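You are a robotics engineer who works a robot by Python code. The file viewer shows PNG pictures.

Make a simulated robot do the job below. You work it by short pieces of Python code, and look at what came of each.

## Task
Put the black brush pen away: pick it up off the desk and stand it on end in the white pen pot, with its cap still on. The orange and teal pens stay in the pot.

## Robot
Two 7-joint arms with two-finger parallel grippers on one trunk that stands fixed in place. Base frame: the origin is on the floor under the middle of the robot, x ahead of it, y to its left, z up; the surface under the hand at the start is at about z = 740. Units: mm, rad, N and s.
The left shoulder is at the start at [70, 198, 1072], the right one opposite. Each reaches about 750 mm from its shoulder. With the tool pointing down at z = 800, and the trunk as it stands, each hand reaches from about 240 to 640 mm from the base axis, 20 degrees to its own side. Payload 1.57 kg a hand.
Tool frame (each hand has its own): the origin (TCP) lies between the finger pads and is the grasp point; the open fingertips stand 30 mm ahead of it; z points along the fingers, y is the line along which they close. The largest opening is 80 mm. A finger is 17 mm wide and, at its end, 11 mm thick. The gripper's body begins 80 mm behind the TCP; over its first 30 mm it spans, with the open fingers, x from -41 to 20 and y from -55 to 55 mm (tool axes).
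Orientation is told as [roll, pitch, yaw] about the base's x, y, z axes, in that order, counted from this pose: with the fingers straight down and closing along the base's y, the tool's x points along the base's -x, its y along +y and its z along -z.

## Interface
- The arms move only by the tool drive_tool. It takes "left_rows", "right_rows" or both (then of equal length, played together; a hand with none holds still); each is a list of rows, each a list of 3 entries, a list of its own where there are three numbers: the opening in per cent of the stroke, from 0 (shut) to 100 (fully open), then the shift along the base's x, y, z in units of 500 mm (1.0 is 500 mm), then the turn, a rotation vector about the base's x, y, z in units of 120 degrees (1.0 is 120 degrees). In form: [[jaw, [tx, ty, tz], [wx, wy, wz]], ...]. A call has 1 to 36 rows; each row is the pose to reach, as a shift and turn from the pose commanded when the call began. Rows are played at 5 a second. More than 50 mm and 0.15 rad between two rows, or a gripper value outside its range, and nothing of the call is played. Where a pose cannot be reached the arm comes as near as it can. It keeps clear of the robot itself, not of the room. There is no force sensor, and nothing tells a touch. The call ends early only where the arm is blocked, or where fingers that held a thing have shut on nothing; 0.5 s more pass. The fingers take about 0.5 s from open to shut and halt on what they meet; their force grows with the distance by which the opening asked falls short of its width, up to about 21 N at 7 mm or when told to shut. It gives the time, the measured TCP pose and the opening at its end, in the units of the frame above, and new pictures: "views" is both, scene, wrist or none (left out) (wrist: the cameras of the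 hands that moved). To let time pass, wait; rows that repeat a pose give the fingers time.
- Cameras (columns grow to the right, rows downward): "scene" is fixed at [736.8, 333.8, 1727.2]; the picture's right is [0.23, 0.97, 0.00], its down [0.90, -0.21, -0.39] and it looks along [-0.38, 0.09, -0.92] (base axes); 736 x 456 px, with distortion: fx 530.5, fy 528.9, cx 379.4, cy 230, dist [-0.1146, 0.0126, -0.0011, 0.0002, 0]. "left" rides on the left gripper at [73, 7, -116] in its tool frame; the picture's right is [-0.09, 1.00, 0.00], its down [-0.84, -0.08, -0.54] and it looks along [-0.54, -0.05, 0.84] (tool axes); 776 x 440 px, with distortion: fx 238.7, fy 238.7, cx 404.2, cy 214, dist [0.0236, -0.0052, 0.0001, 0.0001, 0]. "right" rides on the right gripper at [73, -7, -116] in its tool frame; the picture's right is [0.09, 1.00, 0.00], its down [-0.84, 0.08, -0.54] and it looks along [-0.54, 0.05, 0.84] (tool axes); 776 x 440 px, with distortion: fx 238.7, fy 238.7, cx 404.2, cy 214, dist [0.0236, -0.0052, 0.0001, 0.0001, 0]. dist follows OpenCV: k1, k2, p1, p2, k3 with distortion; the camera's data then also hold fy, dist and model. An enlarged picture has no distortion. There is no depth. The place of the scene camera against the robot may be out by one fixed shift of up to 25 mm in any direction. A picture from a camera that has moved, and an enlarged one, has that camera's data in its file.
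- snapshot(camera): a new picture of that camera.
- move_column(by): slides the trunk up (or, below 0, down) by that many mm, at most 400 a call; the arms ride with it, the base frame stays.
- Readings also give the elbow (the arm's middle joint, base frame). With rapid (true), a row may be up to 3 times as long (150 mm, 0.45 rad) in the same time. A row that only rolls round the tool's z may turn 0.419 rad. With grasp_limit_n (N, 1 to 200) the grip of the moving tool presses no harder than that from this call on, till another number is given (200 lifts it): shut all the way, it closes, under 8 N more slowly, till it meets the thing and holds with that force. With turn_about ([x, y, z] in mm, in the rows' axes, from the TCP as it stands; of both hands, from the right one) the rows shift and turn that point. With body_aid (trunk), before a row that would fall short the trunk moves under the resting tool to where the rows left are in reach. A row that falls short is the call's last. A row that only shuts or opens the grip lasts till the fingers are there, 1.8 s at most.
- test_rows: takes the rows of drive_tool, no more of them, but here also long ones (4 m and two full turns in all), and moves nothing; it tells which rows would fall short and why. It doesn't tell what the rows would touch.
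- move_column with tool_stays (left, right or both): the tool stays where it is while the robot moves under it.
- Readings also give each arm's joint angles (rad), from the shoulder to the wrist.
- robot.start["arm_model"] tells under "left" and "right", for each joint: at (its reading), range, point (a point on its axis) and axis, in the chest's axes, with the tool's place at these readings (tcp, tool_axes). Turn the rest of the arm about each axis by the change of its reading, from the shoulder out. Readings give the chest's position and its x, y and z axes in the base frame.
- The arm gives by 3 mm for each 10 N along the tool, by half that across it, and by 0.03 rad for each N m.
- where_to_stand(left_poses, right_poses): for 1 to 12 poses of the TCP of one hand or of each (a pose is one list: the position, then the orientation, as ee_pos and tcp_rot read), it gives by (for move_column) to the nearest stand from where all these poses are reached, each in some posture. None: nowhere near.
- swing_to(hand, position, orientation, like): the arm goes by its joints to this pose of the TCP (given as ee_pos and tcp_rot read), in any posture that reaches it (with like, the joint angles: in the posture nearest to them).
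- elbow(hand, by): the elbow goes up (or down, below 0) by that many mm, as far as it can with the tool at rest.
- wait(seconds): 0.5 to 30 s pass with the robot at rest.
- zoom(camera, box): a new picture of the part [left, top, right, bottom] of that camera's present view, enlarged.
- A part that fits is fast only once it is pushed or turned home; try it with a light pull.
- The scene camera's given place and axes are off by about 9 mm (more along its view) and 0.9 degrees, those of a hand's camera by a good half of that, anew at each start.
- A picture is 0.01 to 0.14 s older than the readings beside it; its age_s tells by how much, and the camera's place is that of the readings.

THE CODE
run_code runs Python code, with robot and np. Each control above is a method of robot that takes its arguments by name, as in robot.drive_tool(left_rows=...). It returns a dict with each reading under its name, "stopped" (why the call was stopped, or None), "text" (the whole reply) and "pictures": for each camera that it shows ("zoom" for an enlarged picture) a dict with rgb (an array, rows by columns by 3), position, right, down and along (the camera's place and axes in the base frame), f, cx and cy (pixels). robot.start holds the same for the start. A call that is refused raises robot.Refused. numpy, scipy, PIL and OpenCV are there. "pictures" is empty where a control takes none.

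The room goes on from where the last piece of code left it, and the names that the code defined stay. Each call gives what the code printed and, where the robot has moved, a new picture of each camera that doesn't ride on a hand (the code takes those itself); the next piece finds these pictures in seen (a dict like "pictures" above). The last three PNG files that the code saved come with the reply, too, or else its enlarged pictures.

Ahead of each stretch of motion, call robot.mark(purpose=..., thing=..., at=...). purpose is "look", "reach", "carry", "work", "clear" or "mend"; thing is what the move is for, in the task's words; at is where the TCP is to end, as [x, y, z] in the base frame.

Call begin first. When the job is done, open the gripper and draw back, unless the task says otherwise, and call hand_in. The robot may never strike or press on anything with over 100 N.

Request:
begin()

```text
The code runs in /workdir/runs/start0.
time: 0.0
left_ee_pos: [312.2, 441.1, 1028.3]
left_tcp_rot: [-0.002, 0.001, -0.001]
left_width: 79.8
left_joint angles: [1.695, -0.161, 1.145, 1.593, -1.714, -2.011, -1.491]
left_elbow: [315.3, 181.8, 1117.5]
right_ee_pos: [389.8, 11.1, 1054.2]
right_tcp_rot: [-0.001, 0.002, 0.001]
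right_width: 80.2
right_joint angles: [1.915, 0.284, -1.379, 1.332, -1.302, 1.92, -2.014]
right_elbow: [303.3, -242.0, 1161.0]
trunk travel left (down, up): [-646.0, 294.0]
chest position: [1.8, 1.8, 1071.2]
chest axes: [[1.0, 0.0, -0.0028], [0.0, 1.0, -0.0008], [0.0028, 0.0008, 1.0]]
at 0 s; pictures: scene
```

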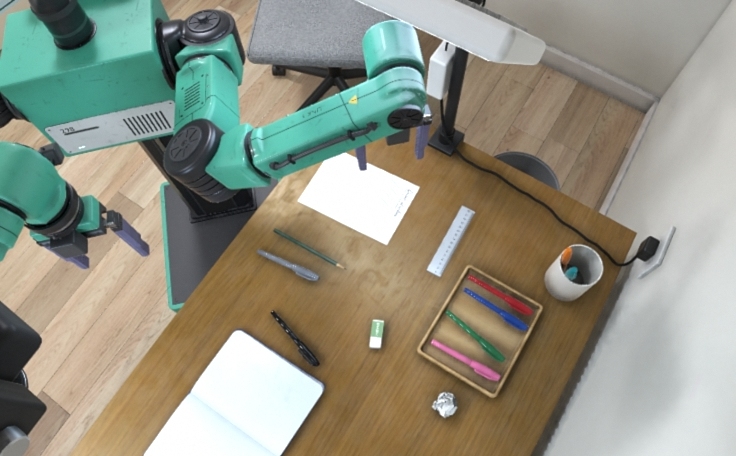

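```python
from PIL import Image
import cv2
print(robot.start.keys())
print(robot.start['arm_model'])
def save(p,n): Image.fromarray(p['rgb']).save(n)
def info(p): print({k:v for k,v in p.items() if k!='rgb'})
S=robot.start['pictures']['scene']; info(S)
z1=robot.zoom(camera='scene',box=[245,290,345,380])['pictures']['zoom']; info(z1); save(z1,'z1.png')
z2=robot.zoom(camera='scene',box=[525,225,625,315])['pictures']['zoom']; info(z2); save(z2,'z2.png')
L0=robot.snapshot(camera='left')['pictures']['left']; info(L0); 
R0=robot.snapshot(camera='right')['pictures']['right']; info(R0); 
Image.fromarray(np.vstack([L0['rgb'],R0['rgb']])).save('h.png')
```

```text
dict_keys(['stopped', 'text', 'time', 'left_ee_pos', 'left_tcp_rot', 'left_width', 'left_joint angles', 'left_elbow', 'right_ee_pos', 'right_tcp_rot', 'right_width', 'right_joint angles', 'right_elbow', 'trunk travel left (down, up)', 'chest position', 'chest axes', 'pictures', 'arm_model'])
{'left': {'at': [1.69454, -0.16057, 1.14406, 1.59314, -1.71444, -2.01062, -1.49086], 'range': [[-1.15192, 2.96706], [-0.40143, 2.56563], [-2.56563, 2.56563], [0.03491, 2.51327], [-2.86234, 2.86234], [-2.00713, 2.00713], [-3.00197, 3.00197]], 'point': [[67.0, 132.6, 0.6], [67.0, 197.5, 0.7], [140.4, 185.5, 10.0], [314.2, 182.4, 43.7], [347.9, 260.8, 86.3], [304.3, 440.2, 168.8], [304.6, 440.3, 113.8]], 'axis': [[0.0, -1.0, -0.0008], [-0.1261, -0.0008, 0.992], [-0.9792, 0.16, -0.1244], [-0.1805, -0.4093, 0.8944], [-0.0704, -0.9016, -0.4268], [0.9968, -0.0799, 0.0045], [-0.0045, -0.0007, 1.0]], 'slides': [False, False, False, False, False, False, False], 'tcp': [305.3, 440.4, -41.2], 'tool_axes': [[-1.0, 0.0, -0.0045], [0.0, 1.0, 0.0007], [0.0045, 0.0007, -1.0]]}, 'right': {'at': [1.9155, 0.28449, -1.37829, 1.33204, -1.30271, 1.91916,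 -2.01428], 'range': [[-1.15192, 2.96706], [-0.40143, 2.56563], [-2.56563, 2.56563], [0.03491, 2.51327], [-2.86234, 2.86234], [-2.00713, 2.00713], [-3.00197, 3.00197]], 'point': [[67.0, -134.4, 0.4], [67.0, -199.3, 0.3], [134.7, -220.3, 24.8], [297.9, -243.3, 89.5], [357.6, -179.6, 127.9], [383.7, 9.6, 194.4], [384.0, 9.6, 139.4]], 'axis': [[0.0, -1.0, -0.0008], [0.3405, 0.0008, -0.9403], [0.9024, -0.281, 0.3265], [-0.3847, -0.1844, 0.9045], [0.4019, 0.8487, 0.3439], [-0.9032, 0.4292, -0.0038], [0.0046, 0.0009, -1.0]], 'slides': [False, False, False, False, False, False, False], 'tcp': [384.7, 9.8, -15.6], 'tool_axes': [[-1.0, 0.0001, -0.0046], [0.0001, 1.0, 0.0009], [0.0046, 0.0009, -1.0]]}}
{'position': array([ 736.8,  333.8, 1727.2]), 'right': array([0.2329, 0.9725, 0.    ]), 'down': array([ 0.8952, -0.2143, -0.3907]), 'along': array([-0.38  ,  0.091 , -0.9205]), 'f': 530.5, 'cx': 379.4, 'cy': 230.0, 'fy': 528.9, 'dist': array([-0.1146,  0.0126, -0.0011,  0.0002,  0.    ]), 'model': 'radial', 'age_s': 0.031}
{'position': array([ 736.8,  333.8, 1727.2]), 'right': array([0.2329, 0.9725, 0.    ]), 'down': array([ 0.8952, -0.2143, -0.3907]), 'along': array([-0.38  ,  0.091 , -0.9205]), 'f': 2594.5, 'cx': 786.9, 'cy': -295.3, 'age_s': 0.031}
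{'position': array([ 736.8,  333.8, 1727.2]), 'right': array([0.2329, 0.9725, 0.    ]), 'down': array([ 0.8952, -0.2143, -0.3907]), 'along': array([-0.38  ,  0.091 , -0.9205]), 'f': 2594.5, 'cx': -609.4, 'cy': 24.5, 'age_s': 0.031}
{'position': array([ 238.2,  450.1, 1144.1]), 'right': array([ 0.0925,  0.9958, -0.0012]), 'down': array([ 0.8368, -0.0772,  0.5421]), 'along': array([ 0.5397, -0.0511, -0.8403]), 'f': 238.7, 'cx': 404.2, 'cy': 214.0, 'fy': 238.7, 'dist': array([ 0.0236, -0.0052,  0.0001,  0.0001,  0.    ]), 'model': 'radial', 'age_s': 0.044}
{'position': array([ 316.5,    6.2, 1169.3]), 'right': array([-9.290e-02,  9.957e-01, -5.000e-04]), 'down': array([0.8374, 0.0783, 0.541 ]), 'along': array([ 0.5387,  0.0498, -0.8411]), 'f': 238.7, 'cx': 404.2, 'cy': 214.0, 'fy': 238.7, 'dist': array([ 0.0236, -0.0052,  0.0001,  0.0001,  0.    ]), 'model': 'radial', 'age_s': 0.024}
at 0 s; pictures: z1.png, z2.png, h.png
```

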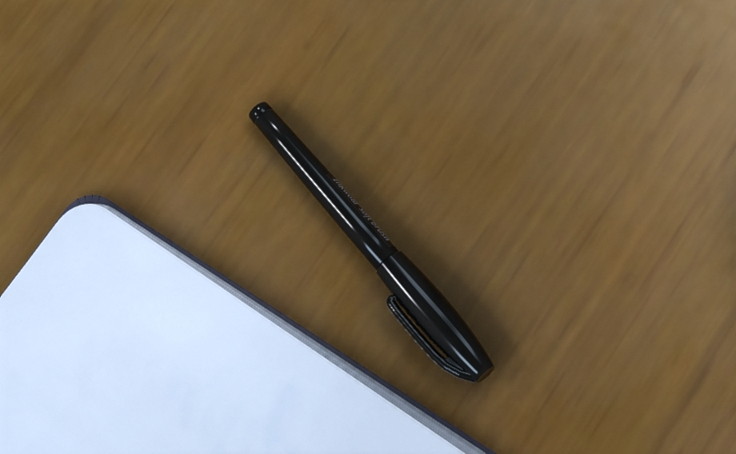

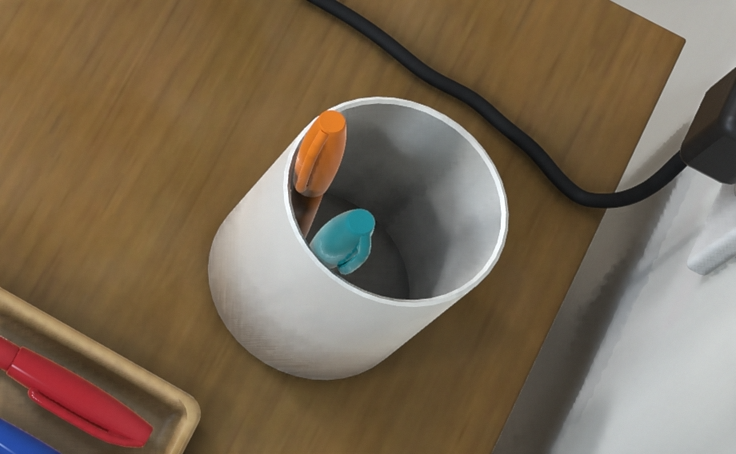

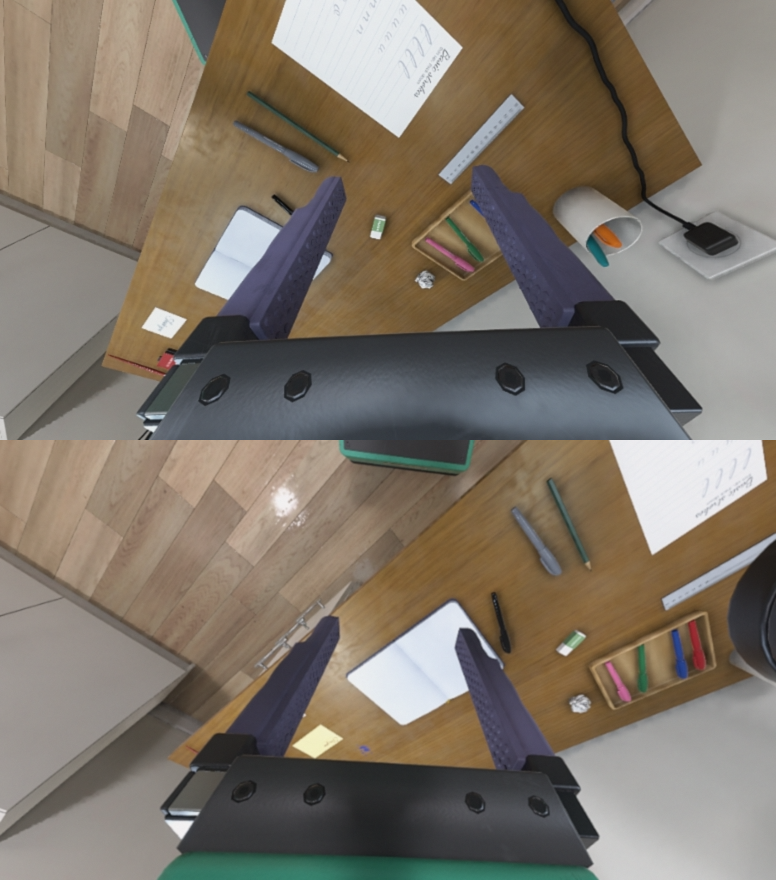

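```python
def ray(p,u,v):
    fy=p.get('fy',p['f'])
    if 'dist' in p and p['dist'] is not None:
        K=np.array([[p['f'],0,p['cx']],[0,fy,p['cy']],[0,0,1]])
        x,y=cv2.undistortPoints(np.array([[[u,v]]],float),K,np.array(p['dist']))[0,0]
    else: x,y=(u-p['cx'])/p['f'],(v-p['cy'])/fy
    d=x*np.array(p['right'])+y*np.array(p['down'])+np.array(p['along'])
    return np.array(p['position'],float),d/np.linalg.norm(d)
def onz(p,u,v,z):
    o,d=ray(p,u,v); return o+d*(z-o[2])/d[2]
def proj(p,P):
    q=np.array(P,float)-p['position']; c=np.array([q@p['right'],q@p['down'],q@p['along']])
    fy=p.get('fy',p['f'])
    K=np.array([[p['f'],0,p['cx']],[0,fy,p['cy']],[0,0,1]])
    D=np.array(p['dist']) if 'dist' in p else np.zeros(5)
    return cv2.projectPoints(c.reshape(1,1,3),np.zeros(3),np.zeros(3),K,D)[0][0,0]
def tri(*rs):
    A=np.zeros((3,3));b=np.zeros(3)
    for o,d in rs:
        M=np.eye(3)-np.outer(d,d);A+=M;b+=M@o
    P=np.linalg.solve(A,b)
    return P,[round(float(np.linalg.norm(np.cross(P-o,d))),1) for o,d in rs]
np.set_printoptions(precision=3,suppress=True)
print(onz(z1,258,108,746),onz(z1,482,373,746))
z3=robot.zoom(camera='right',box=[440,140,570,225])['pictures']['zoom']; save(z3,'z3.png'); info(z3)
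z4=robot.zoom(camera='left',box=[530,175,690,280])['pictures']['zoom']; save(z4,'z4.png'); info(z4)
z5=robot.zoom(camera='scene',box=[240,215,360,295])['pictures']['zoom']; save(z5,'z5.png')
```

```text
[448.485 193.245 746.   ] [566.933 258.383 746.   ]
{'position': array([ 316.5,    6.2, 1169.3]), 'right': array([-0.093,  0.996, -0.001]), 'down': array([0.837, 0.078, 0.541]), 'along': array([ 0.539,  0.05 , -0.841]), 'f': 1245.6, 'cx': -133.4, 'cy': 385.0, 'age_s': 0.024}
{'position': array([ 238.2,  450.1, 1144.1]), 'right': array([ 0.092,  0.996, -0.001]), 'down': array([ 0.837, -0.077,  0.542]), 'along': array([ 0.54 , -0.051, -0.84 ]), 'f': 1014.1, 'cx': -470.7, 'cy': 164.4, 'age_s': 0.044}
at 0 s; pictures: z3.png, z4.png, z5.png
```

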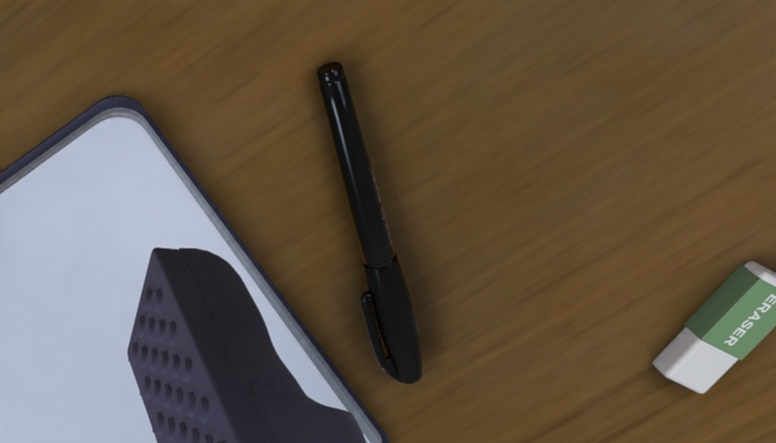

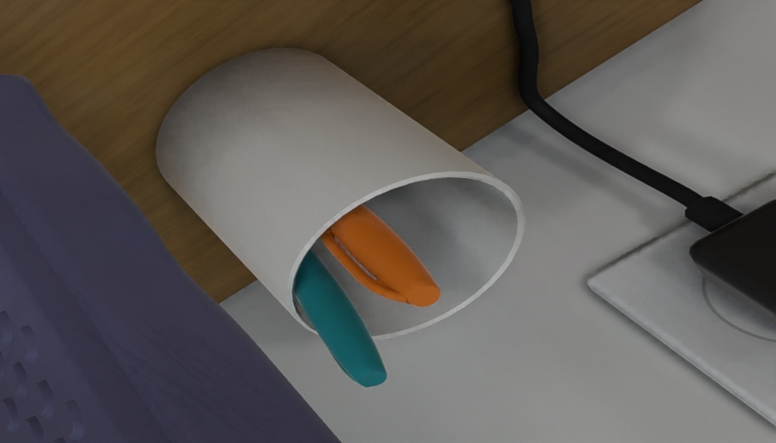

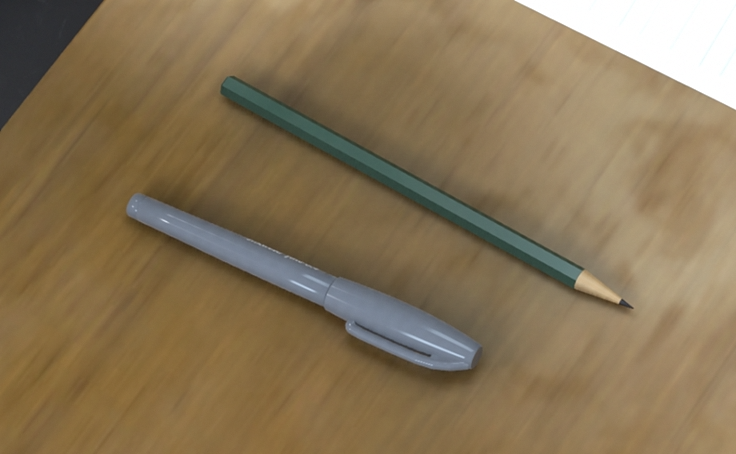

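```python
print('tail',tri(ray(z1,258,108),ray(z3,330,68)))
print('capend',tri(ray(z1,483,373),ray(z3,410,378)))
print('capstart',tri(ray(z1,389,261),ray(z3,380,262)))
print('orange top',tri(ray(z2,333,121),ray(z4,424,296)))
print('teal top',tri(ray(z2,360,222),ray(z4,373,379)))
a=robot.zoom(camera='left',box=[225,80,465,250])['pictures']['zoom']; save(a,'a.png')
b=robot.zoom(camera='right',box=[480,25,720,230])['pictures']['zoom']; save(b,'b.png')
c=robot.zoom(camera='scene',box=[240,195,490,360])['pictures']['zoom']; save(c,'c.png')
```

```text
tail (array([445.525, 188.639, 728.732]), [3.0, 3.0])
capend (array([567.327, 255.969, 737.17 ]), [2.8, 2.8])
capstart (array([517.648, 228.598, 734.3  ]), [3.1, 3.1])
orange top (array([495.733, 735.438, 871.88 ]), [2.5, 2.5])
teal top (array([533.527, 730.146, 873.407]), [2.7, 2.7])
at 0 s; pictures: a.png, b.png, c.png
```

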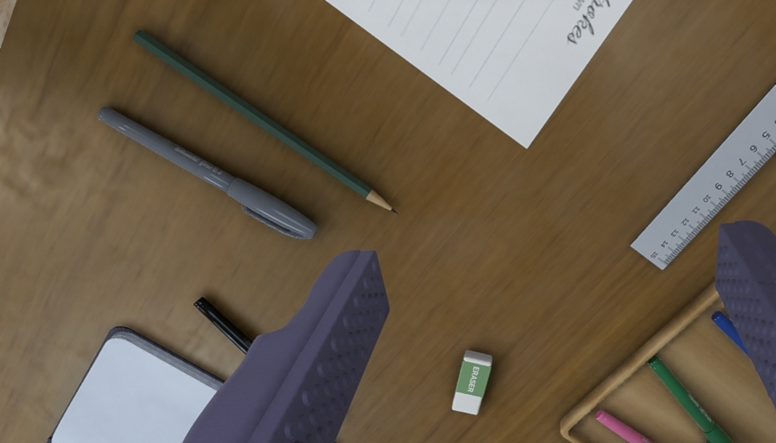

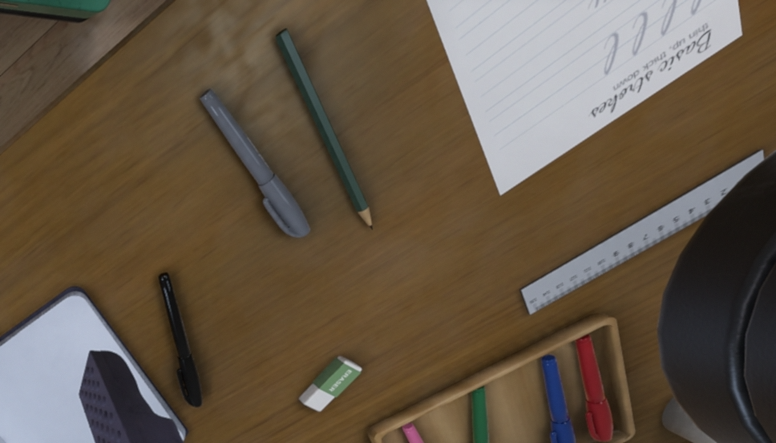

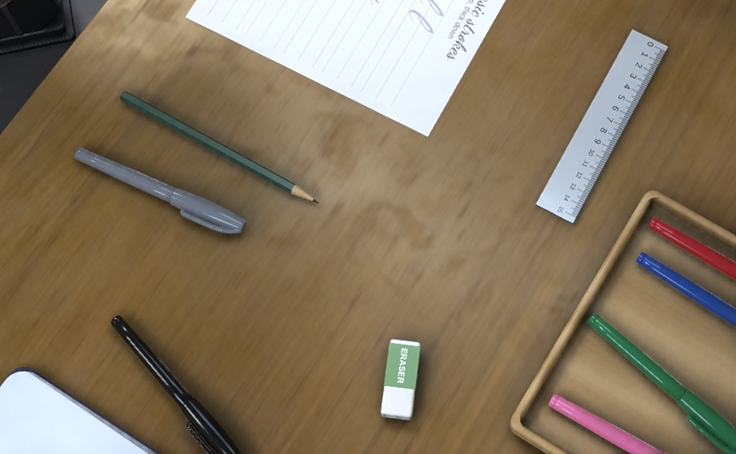

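```python
LM={'penciltip':((397,213),(373,230),(319,202)),
'pencilend':((138,35),(282,32),(124,96)),
'paper':((527,149),(501,195),(428,136)),
'ruler1':((631,246),(521,290),(536,204)),
'ruler2':((662,270),(530,314),(573,223)),
'greytail':((102,112),(205,94),(78,154)),
'blacktail':((198,302),(164,275),(115,320))}
for k,(pa,pb,pc) in LM.items():
    print(k,'LR',tri(ray(a,*pa),ray(b,*pb)),'LS',tri(ray(a,*pa),ray(c,*pc)),'RS',tri(ray(b,*pb),ray(c,*pc)))
```

```text
penciltip LR (array([387.737, 338.656, 736.632]), [5.6, 5.6]) LS (array([387.91 , 342.567, 726.635]), [7.5, 7.5]) RS (array([393.397, 348.365, 728.669]), [1.8, 1.8])
pencilend LR (array([267.572, 212.207, 737.558]), [7.1, 7.1]) LS (array([267.334, 216.323, 730.422]), [10.5, 10.5]) RS (array([271.997, 222.248, 720.027]), [1.1, 1.1])
paper LR (array([354.235, 431.225, 729.863]), [5.1, 5.1]) LS (array([354.004, 435.269, 716.266]), [5.6, 5.6]) RS (array([359.079, 439.461, 724.191]), [0.9, 0.9])
ruler1 LR (array([427.602, 497.922, 730.308]), [3.7, 3.7]) LS (array([427.981, 501.461, 721.481]), [3.3, 3.3]) RS (array([431.116, 503.101, 728.541]), [1.0, 1.0])
ruler2 LR (array([448.025, 520.077, 730.818]), [3.4, 3.4]) LS (array([448.864, 523.891, 722.357]), [3.2, 3.2]) RS (array([451.458, 525.392, 728.984]), [0.8, 0.8])
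greytail LR (array([307.015, 171.744, 739.245]), [7.3, 7.3]) LS (array([306.757, 176.066, 732.586]), [10.4, 10.4]) RS (array([312.501, 180.958, 722.358]), [2.1, 2.1])
blacktail LR (array([438.731, 179.847, 742.06 ]), [4.9, 4.9]) LS (array([440.555, 183.845, 734.674]), [8.8, 8.8]) RS (array([446.071, 188.606, 728.904]), [2.5, 2.5])
at 0 s; pictures: none, as the robot has not moved
```

```python
d=robot.zoom(camera='scene',box=[330,0,600,170])['pictures']['zoom']; save(d,'d.png')
e=robot.zoom(camera='scene',box=[480,140,736,400])['pictures']['zoom']; save(e,'e.png')
f=robot.zoom(camera='left',box=[440,0,776,330])['pictures']['zoom']; save(f,'f.png')
for z in (825,835,845): print(onz(z2,396,201,z), onz(z4,408,256,z))
```

```text
[518.795 765.598 825.   ] [518.261 774.192 825.   ]
[521.211 760.812 835.   ] [509.485 764.036 835.   ]
[523.628 756.026 845.   ] [500.708 753.879 845.   ]
at 0 s; pictures: d.png, e.png, f.png
```

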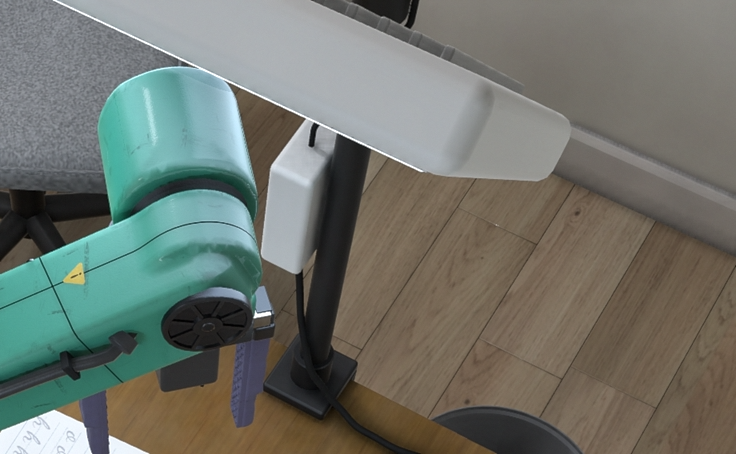

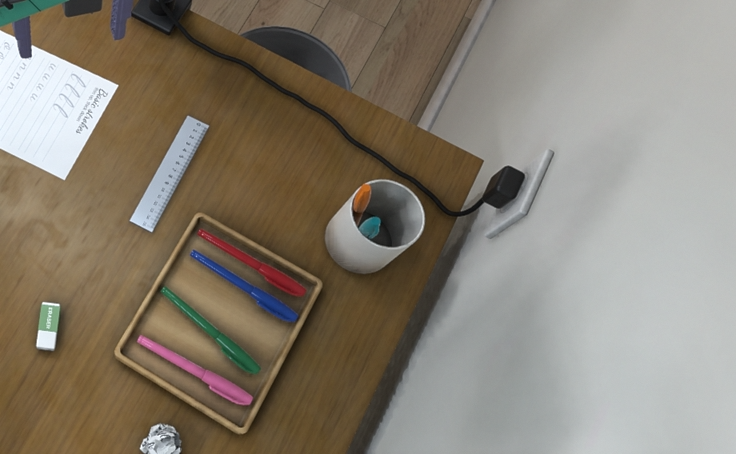

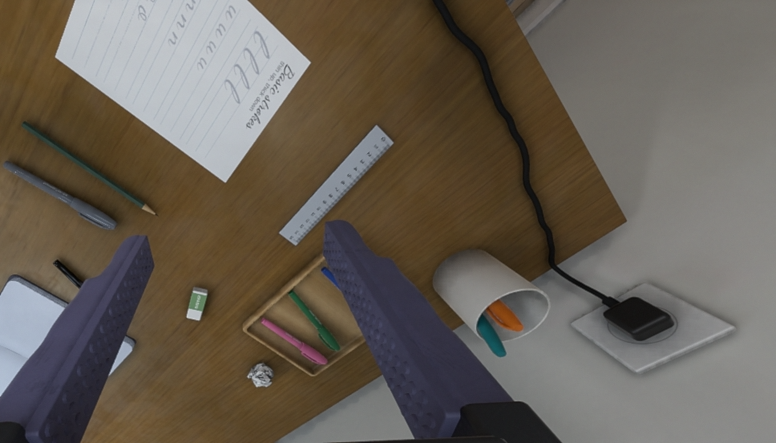

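```python
from scipy.optimize import least_squares
from scipy.spatial.transform import Rotation as Rot
def corr(p,x):
    q=dict(p); R=Rot.from_rotvec(x[3:6]).as_matrix()
    q['position']=np.array(p['position'])+x[:3]
    for k in('right','down','along'): q[k]=R@np.array(p[k])
    return q
obs=[] # name, cam idx, pic, uv
for k,(pa,pb,pc) in LM.items(): obs+= [(k,0,a,pa),(k,1,b,pb),(k,2,c,pc)]
obs+=[('capend',2,z1,(483,373)),('capend',1,z3,(410,378)),('capstart',2,z1,(389,261)),('capstart',1,z3,(380,262)),
('orange',2,z2,(333,121)),('orange',0,z4,(424,296)),('teal',2,z2,(360,222)),('teal',0,z4,(373,379)),
('deskc',2,e,(484,160)),('deskc',0,f,(627,221)),('paper2',0,f,(311,63)),('paper2',2,e,(118,85)),('paper2',1,b,(743,35)),
('ruler3',0,f,(376,125)),('ruler3',2,c,(633,30)),('ruler3',1,b,(763,150)),('ruler4',0,f,(393,142)),('ruler4',2,c,(668,47))]
H={'penciltip':3.5,'pencilend':3.5,'paper':0.2,'ruler1':1.5,'ruler2':1,'greytail':5,'blacktail':5,'capend':7,'capstart':6.5,'deskc':0,'paper2':0.2,'ruler3':1.5,'ruler4':1}
names=sorted({o[0] for o in obs})
P0=np.array([tri(*[ray(o[2],*o[3]) for o in obs if o[0]==n])[0] for n in names])
def res(x):
    r=[];C=x[:18].reshape(3,6);zd=x[18];P=x[19:].reshape(-1,3)
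    for n,ci,p,uv in obs:
        r+=list((proj(corr(p,C[ci]),P[names.index(n)])-uv)/max(1.2,p['f']/700))
    for i,(sp,sr) in enumerate([(3,.006),(3,.006),(12,.01)]):
        r+=list(C[i,:3]/sp)+list(C[i,3:]/sr)
    for n,h in H.items(): r.append((P[names.index(n),2]-zd-h)/1.0)
    return np.array(r)
s=least_squares(res,np.r_[np.zeros(18),735,P0.ravel()],x_scale='jac')
C=s.x[:18].reshape(3,6);print(C,s.x[18],s.cost, np.sqrt(np.diag(np.linalg.inv(s.jac.T@s.jac)))[18:22])
PT=dict(zip(names,s.x[19:].reshape(-1,3)))
for n in names: print(n,PT[n])
z2c=corr(z2,C[2]);z4c=corr(z4,C[0])
rim2=[(380,97),(440,112),(488,158),(508,220),(490,272),(450,299),(410,306),(360,297),(315,264),(289,218),(284,180),(295,140)]
rim4=[(524,218),(505,181),(460,172),(400,181),(340,212),(303,255),(290,295),(305,326),(400,337),(450,316),(500,274)]
def r2(x):
    return [np.linalg.norm(onz(p,*uv,x[2])[:2]-x[:2])-x[3] for p,L in((z2c,rim2),(z4c,rim4)) for uv in L]
s2=least_squares(r2,[515,760,835,39]);print(s2.x,s2.fun)
ec=corr(e,C[2]);print('desk edge',onz(ec,484,160,s.x[18]),onz(ec,350,452,s.x[18]))
print('tray',[onz(ec,*uv,s.x[18]+20) for uv in [(198,213),(323,283),(243,434),(115,353)]])
```

```text
[[ 4.641 -0.051 -3.746 -0.002 -0.001  0.006]
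 [-4.331  0.082  3.103  0.003  0.009  0.   ]
 [-4.963 -0.5   10.286 -0.006  0.003  0.005]] 737.9411482602238 9.866196212052076 [4.749 2.941 2.551 4.831]
blacktail [437.125 183.391 742.953]
capend [557.253 251.331 745.179]
capstart [507.727 223.401 744.485]
deskc [445.23  947.91  737.946]
greytail [305.755 174.589 742.32 ]
orange [487.158 726.083 880.536]
paper [350.802 430.845 737.995]
paper2 [238.329 529.779 738.064]
pencilend [266.487 214.616 741.238]
penciltip [384.549 340.734 741.583]
ruler1 [422.027 495.706 739.497]
ruler2 [442.083 517.718 739.414]
ruler3 [302.066 604.88  739.605]
ruler4 [321.665 626.921 738.855]
teal [524.237 722.111 881.281]
[509.031 756.801 838.127  40.482] [-0.305 -0.128 -0.881 -0.153  0.202 -0.179  0.031  0.976  0.648  0.078
  0.007  0.369 -0.216  1.019  0.126  0.479  0.349 -1.373 -1.037 -0.623
  0.786  0.404 -0.58 ]
desk edge [445.325 947.775 737.941] [733.738 660.748 737.941]
tray [array([436.454, 574.733, 757.941]), array([551.719, 690.362, 757.941]), array([689.939, 548.334, 757.941]), array([574.312, 435.719, 757.941])]
at 0 s; pictures: none, as the robot has not moved
```

```python
g=robot.zoom(camera='scene',box=[550,238,610,292])['pictures']['zoom']
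def bright(p,gam=0.6): return (255*(p['rgb']/255.)**gam).astype(np.uint8)
Image.fromarray(bright(g)).resize((1472,908),Image.LANCZOS).save('g.png')
h=robot.zoom(camera='scene',box=[285,330,330,372])['pictures']['zoom']; Image.fromarray(bright(h)).save('h.png')
i_=robot.zoom(camera='left',box=[570,205,650,275])['pictures']['zoom']; Image.fromarray(bright(i_)).save('i.png')
```

```text
at 0 s; pictures: g.png, h.png, i.png
```

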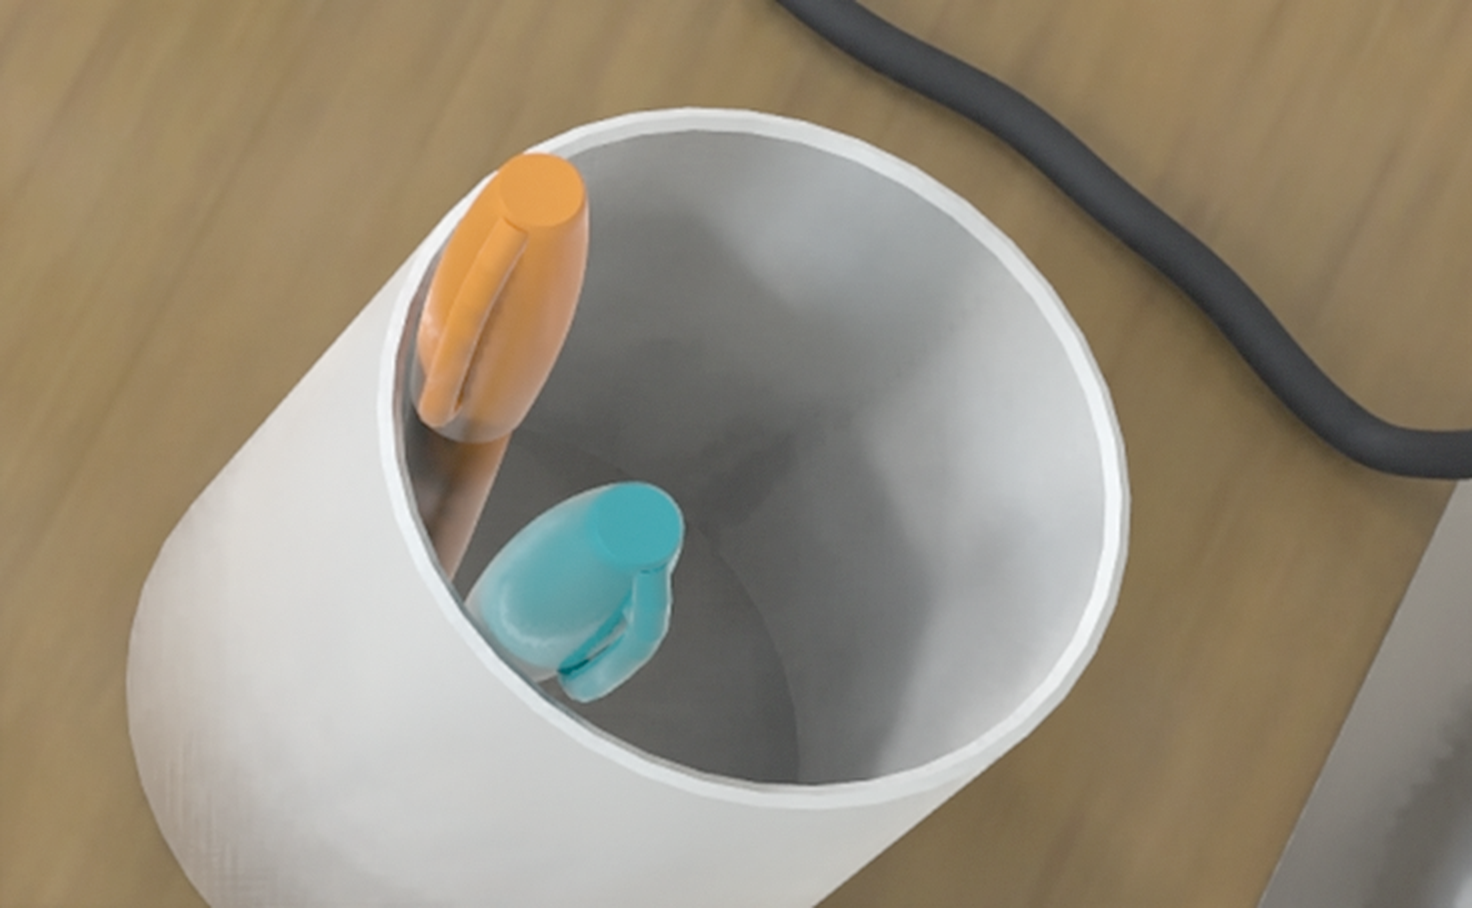

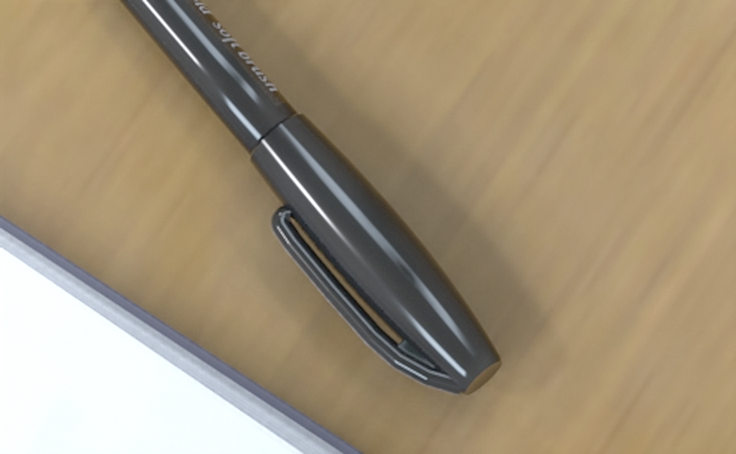

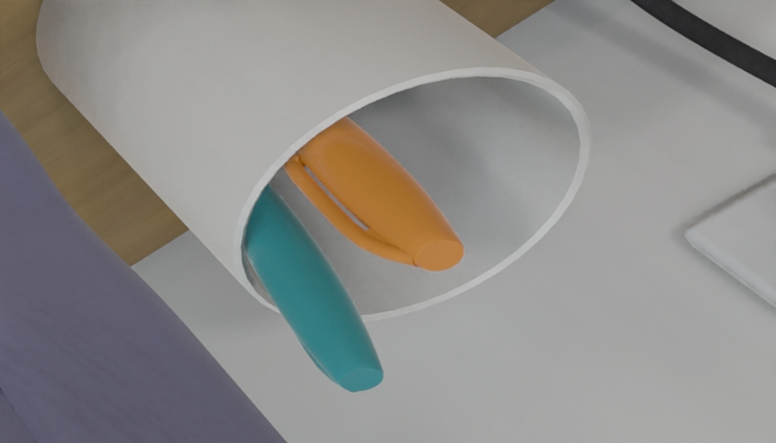

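```python
gc=corr(g,C[2]); ic=corr(i_,C[0]); z1c=corr(z1,C[2]); hc=corr(h,C[2])
def line2(p1,a1,b1,p2,a2,b2):
    n1=np.cross(ray(p1,*a1)[1],ray(p1,*b1)[1]); n2=np.cross(ray(p2,*a2)[1],ray(p2,*b2)[1])
    d=np.cross(n1,n2); d/=np.linalg.norm(d); return d*(-np.sign(d[2]))
do=line2(gc,(270.5,95),(217,268),ic,(438,254),(335,148)); dt=line2(gc,(318.5,263),(262,309),ic,(361,378),(268,228))
print(do,PT['orange']+do*137, dt,PT['teal']+dt*137)
ax=PT['capend']-PT['blacktail'];Lp=np.linalg.norm(ax);ax/=Lp;print(Lp,np.degrees(np.arctan2(ax[1],ax[0])))
nx=np.array([-ax[1],ax[0],0])
for nm,uv in dict(mouthL=(251,155),mouthR=(302,114),cliptip=(279,208),clipout=(273,228),clipmid=(325,300),clipbend=(385,365),midL=(330,270),midR=(400,217),r2=(452,287),endL=(465,393),endR=(501,361)).items():
    q=onz(hc,*uv,744.5)-PT['blacktail'];print(nm,round(q@ax,1),round(q@nx,1))
for uv in [(110,200),(300,322),(490,450)]:
    q=onz(z1c,*uv,742)-PT['blacktail'];print('book',round(q@ax,1),round(q@nx,1))
AM=robot.start['arm_model']['left']; CH=np.array(robot.start['chest position']); CA=np.array(robot.start['chest axes']).T
q0=np.array(AM['at']); RG=np.array(AM['range']); PTS=np.array(AM['point']); AX=np.array(AM['axis'])
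def fk(q,dz=0):
    R=np.eye(3);t=np.zeros(3);pts=[]
    for i in range(7):
        pts.append(R@PTS[i]+t)
        Ri=Rot.from_rotvec(AX[i]*(q[i]-q0[i])).as_matrix()
        t=t+R@(PTS[i]-Ri@PTS[i]);R=R@Ri
    W=lambda p:CA@p+CH+[0,0,dz]
    return W(R@np.array(AM['tcp'])+t),CA@R@np.array(AM['tool_axes']).T,[W(p) for p in pts]
print(fk(q0))
R00=np.diag([-1.,1,-1])
def RofE(e): return Rot.from_euler('xyz',e).as_matrix()@R00
def EofR(R): return Rot.from_matrix(R@R00.T).as_euler('xyz')
```

```text
[ 0.084  0.18  -0.98 ] [498.722 750.726 746.267] [-0.105  0.149 -0.983] [509.886 742.497 746.568]
138.0270278573065 29.491140551339072
mouthL 80.7 -5.6
mouthR 81.2 5.7
cliptip 91.3 -7.9
clipout 93.3 -10.9
clipmid 109.3 -12.1
clipbend 125.2 -11.5
midL 105.9 -8.1
midR 107.2 6.9
r2 122.8 5.9
endL 138.4 -4.2
endR 138.5 4.0
book -11.1 -64.3
book 75.3 -39.3
book 160.2 -16.6
(array([ 306.985,  442.167, 1028.793]), array([[-1.   ,  0.   ,  0.002],
       [-0.   ,  1.   , -0.   ],
       [-0.002, -0.   , -1.   ]]), [array([  68.802,  134.4  , 1071.506]), array([  68.802,  199.301, 1071.554]), array([ 142.228,  187.308, 1080.658]), array([ 316.122,  184.235, 1113.874]), array([ 349.942,  262.669, 1156.317]), array([ 306.573,  442.135, 1238.796]), array([ 306.719,  442.191, 1183.795])])
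at 0 s; pictures: none, as the robot has not moved
```

```python
j=robot.zoom(camera='right',box=[470,178,535,220])['pictures']['zoom']; Image.fromarray(bright(j,0.45)).save('j.png'); info(j)
k_=robot.zoom(camera='left',box=[240,150,580,350])['pictures']['zoom']; Image.fromarray(bright(k_,0.6)).resize((1552,886),Image.LANCZOS).save('k.png'); info(k_)
print(k_['rgb'].shape)
```

```text
{'position': array([ 316.5,    6.2, 1169.3]), 'right': array([-0.093,  0.996, -0.001]), 'down': array([0.837, 0.078, 0.541]), 'along': array([ 0.539,  0.05 , -0.841]), 'f': 2523.3, 'cx': -645.3, 'cy': 379.5, 'age_s': 0.024}
{'position': array([ 238.2,  450.1, 1144.1]), 'right': array([ 0.092,  0.996, -0.001]), 'down': array([ 0.837, -0.077,  0.542]), 'along': array([ 0.54 , -0.051, -0.84 ]), 'f': 531.1, 'cx': 375.5, 'cy': 142.0, 'age_s': 0.044}
(443, 776, 3)
at 0 s; pictures: j.png, k.png
```

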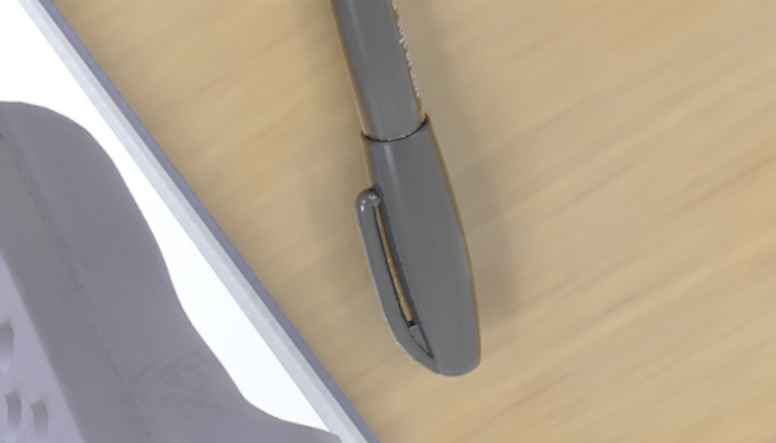

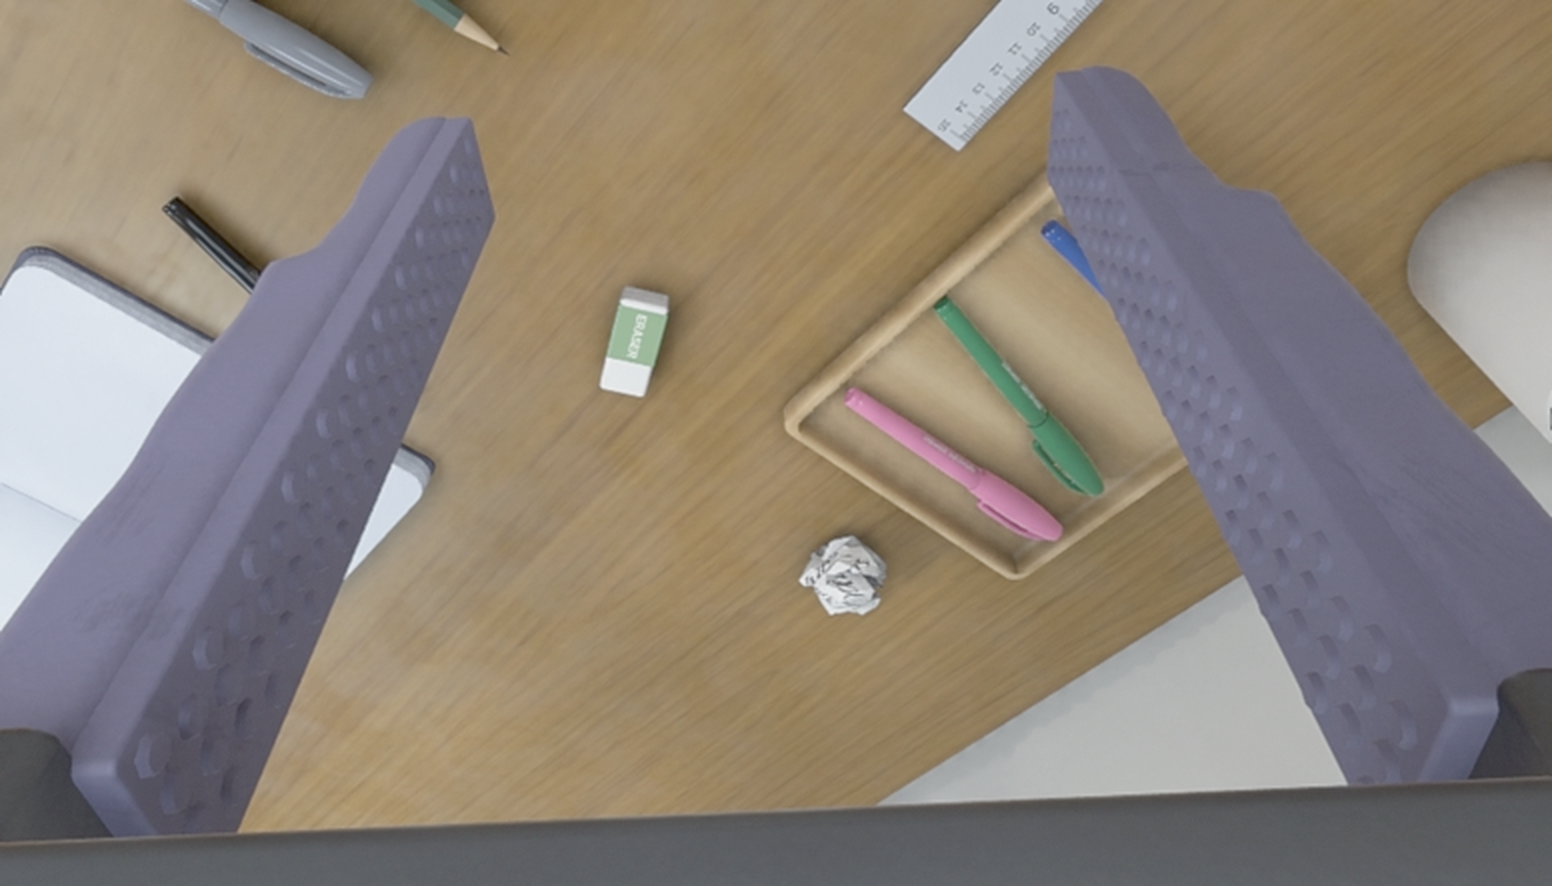

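```python
st=robot.start
def intool(p,pos,rot):
    R=RofE(rot);q=dict(p);q['position']=R.T@(np.array(p['position'])-pos)
    for k in('right','down','along'): q[k]=R.T@np.array(p[k])
    return q
kt=intool(k_,np.array(st['left_ee_pos']),st['left_tcp_rot'])
def onp(p,u,v,i,val):
    o,d=ray(p,u,v); return o+d*(val-o[i])/d[i]
for uv in [(470,118),(495,215),(300,430),(115,765),(240,830)]: print('-',onp(kt,uv[0]/2,uv[1]/2,1,-40))
for uv in [(1057,73),(1048,178),(1250,400),(1452,700),(1345,785)]: print('+',onp(kt,uv[0]/2,uv[1]/2,1,40))
for uv in [(400,130),(325,243),(270,265),(150,430),(0,630)]: print('-o',onp(kt,uv[0]/2,uv[1]/2,0,8))
def Rtool(head,tilt,roll=0):
    # tool z: heading head, tilt below the horizontal (deg); camera below; roll>0 leans the tool's -x to the left
    h,t=np.radians([head,tilt]); z=np.array([np.cos(h)*np.cos(t),np.sin(h)*np.cos(t),-np.sin(t)]); y=np.array([-np.sin(h),np.cos(h),0]); x=np.cross(y,z)
    return Rot.from_rotvec(-z*np.radians(roll)).as_matrix()@np.c_[x,y,z]
def ik(P,R,qi,dz=0):
    def r(q):
        p,Rr,_=fk(q,dz); return np.r_[p-P,300*Rot.from_matrix(Rr@R.T).as_rotvec(),1.0*(q-qi)]
    s=least_squares(r,np.clip(qi,RG[:,0]+1e-3,RG[:,1]-1e-3),bounds=(RG[:,0],RG[:,1]));return s.x,np.linalg.norm(s.fun[:6])
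G=PT['blacktail']+ax*110-nx*2.5
for dz in(0,-60,-120):
  for al in(0,10,15):
    Rg=Rtool(29.5,90+al);Pg=G-Rg[:,2]*25
    qg,e1=ik(Pg,Rg,q0,dz);print(dz,al,'grasp',qg,round(e1,1),fk(qg,dz)[2][3])
    for hd in(35,45):
        Rp=Rtool(hd,al,12);Pp=np.array([490,783,855])-Rp[:,2]*25
        qp,e2=ik(Pp,Rp,qg,dz);print('    place',hd,qp,round(e2,1),fk(qp,dz)[2][3],fk(qp,dz)[2][5])
```

```text
- [ 11.572 -40.     34.267]
- [ -5.505 -40.     34.41 ]
- [ 11.871 -40.    -38.455]
- [ 12.239 -40.    -73.18 ]
- [ -5.33  -40.    -67.608]
+ [24.607 40.     1.302]
+ [10.445 40.     2.163]
+ [ 22.656  40.    -56.248]
+ [ 23.837  40.    -81.802]
+ [  8.645  40.    -77.012]
-o [  8.    -53.63   40.408]
-o [  8.    -53.741   5.001]
-o [  8.    -59.38    0.334]
-o [  8.    -59.537 -31.879]
-o [  8.    -60.073 -57.098]
0 0 grasp [ 0.939 -0.401  0.637  1.053 -0.742 -1.747  0.224] 0.0 [272.753 116.812 949.894]
    place 35 [ 0.804  0.81   1.261  0.448  1.18  -0.638 -1.58 ] 0.4 [184.925 398.484 971.36 ] [297.431 647.82  855.18 ]
    place 45 [ 0.806  0.552  1.28   0.796  0.976 -0.467 -1.398] 0.1 [217.785 352.899 939.596] [323.846 616.745 855.013]
0 10 grasp [ 1.358 -0.33   1.465  0.627 -1.386 -1.6    0.215] 0.0 [ 309.211  144.473 1022.658]
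    place 35 [ 1.188  0.769  1.719  0.529  0.176 -0.717 -1.424] 0.0 [ 216.224  392.678 1007.794] [300.44  650.168 895.796]
    place 45 [ 1.009  0.517  1.366  0.82   0.334 -0.526 -1.057] 0.0 [244.351 346.347 967.832] [326.371 619.299 895.773]
0 15 grasp [ 1.376 -0.151  1.466  0.32  -1.351 -1.658  0.342] 0.1 [ 315.755  188.949 1025.722]
    place 35 [ 1.25   0.764  1.685  0.521 -0.025 -0.696 -1.272] 0.0 [ 221.074  391.94  1017.74 ] [304.073 652.735 915.793]
    place 45 [ 1.049  0.526  1.324  0.789  0.111 -0.538 -0.853] 0.0 [247.879 347.868 976.388] [329.501 622.449 915.774]
-60 0 grasp [ 1.018 -0.401  0.584  1.114 -0.743 -1.899  0.211] 0.0 [281.745 115.716 907.301]
    place 35 [ 0.937  0.62   1.31   0.855  0.709 -0.757 -1.229] 0.0 [224.399 366.174 906.001] [297.517 648.138 854.971]
    place 45 [ 0.42   0.699  0.513  0.885  0.131 -0.057  0.395] 0.0 [165.345 370.494 854.786] [323.791 616.848 854.952]
-60 10 grasp [ 1.46  -0.374  1.445  0.715 -1.407 -1.72   0.181] 0.0 [310.279 133.491 988.125]
    place 35 [ 1.339  0.65   1.58   0.777  0.022 -0.827 -1.253] 0.0 [245.948 372.61  969.42 ] [300.441 650.196 895.77 ]
    place 45 [ 1.146  0.465  1.335  0.959  0.093 -0.627 -0.914] 0.0 [263.887 335.455 930.311] [326.367 619.312 895.756]
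-60 15 grasp [ 1.478 -0.231  1.466  0.473 -1.383 -1.78   0.281] 0.0 [317.52  168.982 991.279]
    place 35 [ 1.391  0.661  1.549  0.732 -0.155 -0.81  -1.129] 0.0 [246.282 374.505 980.006] [304.07  652.749 915.778]
    place 45 [ 1.219  0.483  1.336  0.906 -0.114 -0.649 -0.797] 0.0 [266.957 339.241 945.627] [329.497 622.455 915.765]
-120 0 grasp [ 1.153 -0.401  0.6    1.1   -0.795 -2.007  0.194] 1.2 [293.859 116.052 876.615]
    place 35 [ 1.046  0.584  1.232  0.991  0.511 -0.821 -1.043] 0.0 [241.407 358.787 862.288] [297.515 648.157 854.951]
    place 45 [ 0.797  0.51   0.947  1.108  0.397 -0.498 -0.542] 0.0 [228.215 340.89  818.356] [323.831 616.809 854.937]
-120 10 grasp [ 1.566 -0.377  1.422  0.721 -1.425 -1.836  0.182] 0.0 [311.221 132.87  954.505]
    place 35 [ 1.489  0.611  1.484  0.858 -0.139 -0.878 -1.138] 0.0 [257.224 365.188 938.585] [300.438 650.204 895.76 ]
    place 45 [ 1.313  0.45   1.309  1.009 -0.113 -0.7   -0.845] 0.0 [276.936 332.085 904.204] [326.364 619.318 895.749]
-120 15 grasp [ 1.586 -0.24   1.452  0.49  -1.397 -1.893  0.281] 0.0 [317.957 166.745 958.644]
    place 35 [ 1.549  0.629  1.465  0.789 -0.319 -0.862 -1.028] 0.0 [254.579 368.634 950.458] [304.066 652.755 915.77 ]
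    place 45 [ 1.393  0.472  1.314  0.939 -0.311 -0.717 -0.746] 0.0 [277.078 336.763 921.275] [329.494 622.46  915.761]
at 0 s; pictures: none, as the robot has not moved
```

```python
from scipy.spatial.transform import Slerp
from scipy.interpolate import CubicSpline, PchipInterpolator
cmdP=np.array(st['left_ee_pos']); cmdR=R00.copy(); cmdJ=100.
def mkrows(poses,P0=None,R0=None):
    P0=cmdP if P0 is None else P0; R0=cmdR if R0 is None else R0
    return [[float(j),[float(v) for v in (P-P0)/500],[float(v) for v in Rot.from_matrix(R@R0.T).as_rotvec()/np.radians(120)]] for P,R,j in poses]
def bez(pts,t):
    pts=[np.array(p,float) for p in pts]
    while len(pts)>1: pts=[(1-t)*p+t*q for p,q in zip(pts,pts[1:])]
    return pts[0]
ease=lambda t:(1-np.cos(np.pi*np.clip(t,0,1)))/2
def path(pts,R1,j1,n,rspan=(0,1)):
    sl=Slerp([0,1],Rot.from_matrix([cmdR,R1]));out=[]
    for i in range(1,n+1):
        t=i/n;s=ease(t);out.append((bez([cmdP]+list(pts),s),sl(ease((t-rspan[0])/(rspan[1]-rspan[0]))).as_matrix(),cmdJ+(j1-cmdJ)*s))
    return out
def go(poses,**kw):
    global cmdP,cmdR,cmdJ,last
    last=robot.drive_tool(left_rows=mkrows(poses),**kw);cmdP,cmdR,cmdJ=poses[-1]
    print(last['stopped'],{k:last[k] for k in('time','left_ee_pos','left_tcp_rot','left_width','left_joint angles','left_elbow','chest position')});print('cmd',cmdP,EofR(cmdR));return last
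AL=8
Rg=Rtool(29.5,90+AL);Pg=G-Rg[:,2]*25
Ppre=Pg+[0,0,65]
ap=path([Ppre+[0,0,90],Ppre],Rg,36,15,(0,0.9))
print(max(np.linalg.norm(p[0]-q[0]) for p,q in zip(ap,ap[1:])))
Rp=Rtool(40,AL,12);Pp=np.array([490,783,855])-Rp[:,2]*25
t=robot.test_rows(left_rows=mkrows(ap+[(Pg,Rg,36),(Pg+[0,0,80],Rg,36),(Pp+[0,0,135],Rp,36),(Pp,Rp,36)]));print(t['text'])
```

```text
44.959265386413946
left hand would fall short: row 5, 6, 7, 8, 9, 10, 11, 12, 13, 14, 15, 16, 17, 18 (row 5: joint 2, 6 at its end (1 is at the shoulder); short by 22.0 mm and 0.035 rad; another posture of the arm reaches the last pose; with body_aid the robot looks for a place from which the rows are in reach)
at 0 s; pictures: scene
```

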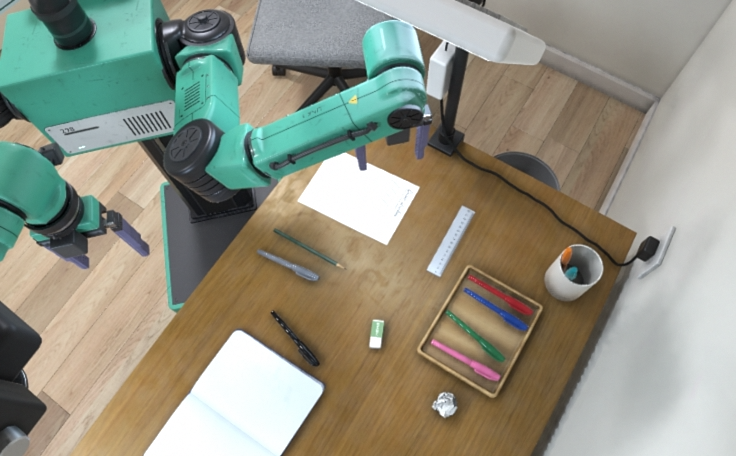

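```python
tail=[(Pg,Rg,36),(Pg+[0,0,80],Rg,36),(Pp+[0,0,135],Rp,36),(Pp,Rp,36)]
for nm,pts,rs in [('straight',[Ppre],(0,1)),('out',[[470,400,880],Ppre],(0.1,1)),('out2',[[450,420,920],Ppre+[0,30,40],Ppre],(0.1,1))]:
    ap=path(pts,Rg,36,15,rs)
    t=robot.test_rows(left_rows=mkrows(ap+tail));print(nm,t['text'])
    q=q0.copy()
    for P,R,_ in ap[1::2]:
        q,e_=ik(P,R,q);print('  ',P,q,round(e_,1))
```

```text
straight left hand would fall short: row 7, 8, 9, 10, 11, 12, 13, 14, 15, 16, 17, 18 (row 7: joint 2, 6 at its end (1 is at the shoulder); short by 25.0 mm and 0.035 rad; another posture of the arm reaches the last pose; with body_aid the robot looks for a place from which the rows are in reach)
   [ 321.923  432.28  1019.922] [ 1.67  -0.204  1.155  1.588 -1.692 -2.005 -1.41 ] 0.0
   [349.409 407.347 996.236] [ 1.613 -0.305  1.181  1.592 -1.645 -1.985 -1.229] 0.0
   [389.908 370.61  961.338] [ 1.484 -0.401  1.14   1.548 -1.511 -1.999 -0.947] 0.0
   [436.415 328.423 921.262] [ 1.368 -0.401  1.075  1.354 -1.32  -2.007 -0.584] 13.3
   [480.889 288.08  882.938] [ 1.243 -0.401  0.928  1.183 -1.092 -2.007 -0.22 ] 8.5
   [515.641 256.556 852.992] [ 1.218 -0.401  0.887  1.02  -0.987 -1.949  0.039] 0.0
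   [534.662 239.302 836.601] [ 1.245 -0.369  0.904  0.857 -0.951 -1.886  0.187] 0.0
out every row is in reach
   [ 325.673  437.319 1015.671] [ 1.668 -0.192  1.167  1.572 -1.676 -1.991 -1.42 ] 0.0
   [361.929 424.167 982.045] [ 1.607 -0.256  1.219  1.527 -1.602 -1.939 -1.243] 0.0
   [410.413 398.159 938.096] [ 1.541 -0.328  1.282  1.422 -1.524 -1.868 -0.959] 0.0
   [458.837 358.547 895.847] [ 1.49  -0.381  1.334  1.261 -1.466 -1.802 -0.623] 0.0
   [497.892 310.922 863.666] [ 1.408 -0.401  1.272  1.08  -1.346 -1.799 -0.284] 0.0
   [523.474 267.078 844.114] [ 1.348 -0.401  1.171  0.922 -1.215 -1.811 -0.004] 0.0
   [535.642 240.619 835.491] [ 1.344 -0.401  1.149  0.823 -1.17  -1.8    0.152] 0.0
out2 every row is in reach
   [ 329.783  437.645 1014.603] [ 1.668 -0.192  1.171  1.558 -1.67  -1.988 -1.405] 0.0
   [376.265 420.958 979.446] [ 1.608 -0.261  1.229  1.481 -1.586 -1.931 -1.188] 0.0
   [435.375 382.53  936.171] [ 1.548 -0.346  1.289  1.339 -1.507 -1.859 -0.856] 0.0
   [487.996 328.432 896.67 ] [ 1.481 -0.401  1.294  1.147 -1.416 -1.818 -0.48 ] 0.0
   [521.354 278.641 866.413] [ 1.379 -0.401  1.159  0.965 -1.236 -1.836 -0.14 ] 0.0
   [534.768 248.808 846.144] [ 1.36  -0.401  1.151  0.849 -1.189 -1.809  0.072] 0.0
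   [537.088 238.1   835.797] [ 1.347 -0.401  1.15   0.812 -1.17  -1.798  0.162] 0.0
at 0 s; pictures: scene
```

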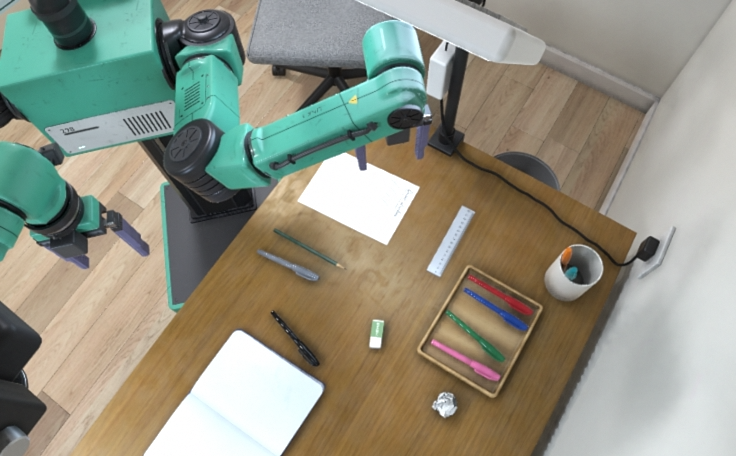

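```python
Ppre=Pg+[0,0,50]
ap=path([[450,420,915],Ppre+[0,25,45],Ppre],Rg,36,15,(0.1,1))
print(max(np.linalg.norm(p[0]-q[0]) for p,q in zip(ap,ap[1:])))
t=robot.test_rows(left_rows=mkrows(ap+tail));print(t['text'])
if 'every row' in t['text']:
    robot.mark(purpose='reach',thing='black brush pen',at=[float(v) for v in Pg])
    r1=go(ap,views='wrist')
    L1=robot.snapshot(camera='left')['pictures']['left'];info(L1);Image.fromarray(bright(L1,0.7)).resize((1552,880),Image.LANCZOS).save('L1.png')
    m=robot.zoom(camera='left',box=[320,60,500,220])['pictures']['zoom'];Image.fromarray(bright(m,0.6)).resize((1552,886),Image.LANCZOS).save('m.png')
```

```text
44.725548992837936
every row is in reach
None {'time': 4.2, 'left_ee_pos': [536.0, 238.2, 820.7], 'left_tcp_rot': [0.001, 0.138, 0.516], 'left_width': 28.0, 'left_joint angles': [1.316, -0.426, 1.162, 0.857, -1.18, -1.772, 0.147], 'left_elbow': [304.0, 117.8, 1023.5], 'chest position': [3.8, 0.9, 1070.2]}
cmd [537.119 237.073 819.484] [-0.     0.14   0.515]
{'position': array([484.6, 216.2, 945.3]), 'right': array([-0.411,  0.912, -0.011]), 'down': array([0.824, 0.377, 0.423]), 'along': array([ 0.39 ,  0.165, -0.906]), 'f': 238.7, 'cx': 404.2, 'cy': 214.0, 'fy': 238.7, 'dist': array([ 0.024, -0.005,  0.   ,  0.   ,  0.   ]), 'model': 'radial', 'age_s': 0.022}
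at 4 s; pictures: scene, L1.png, m.png
```

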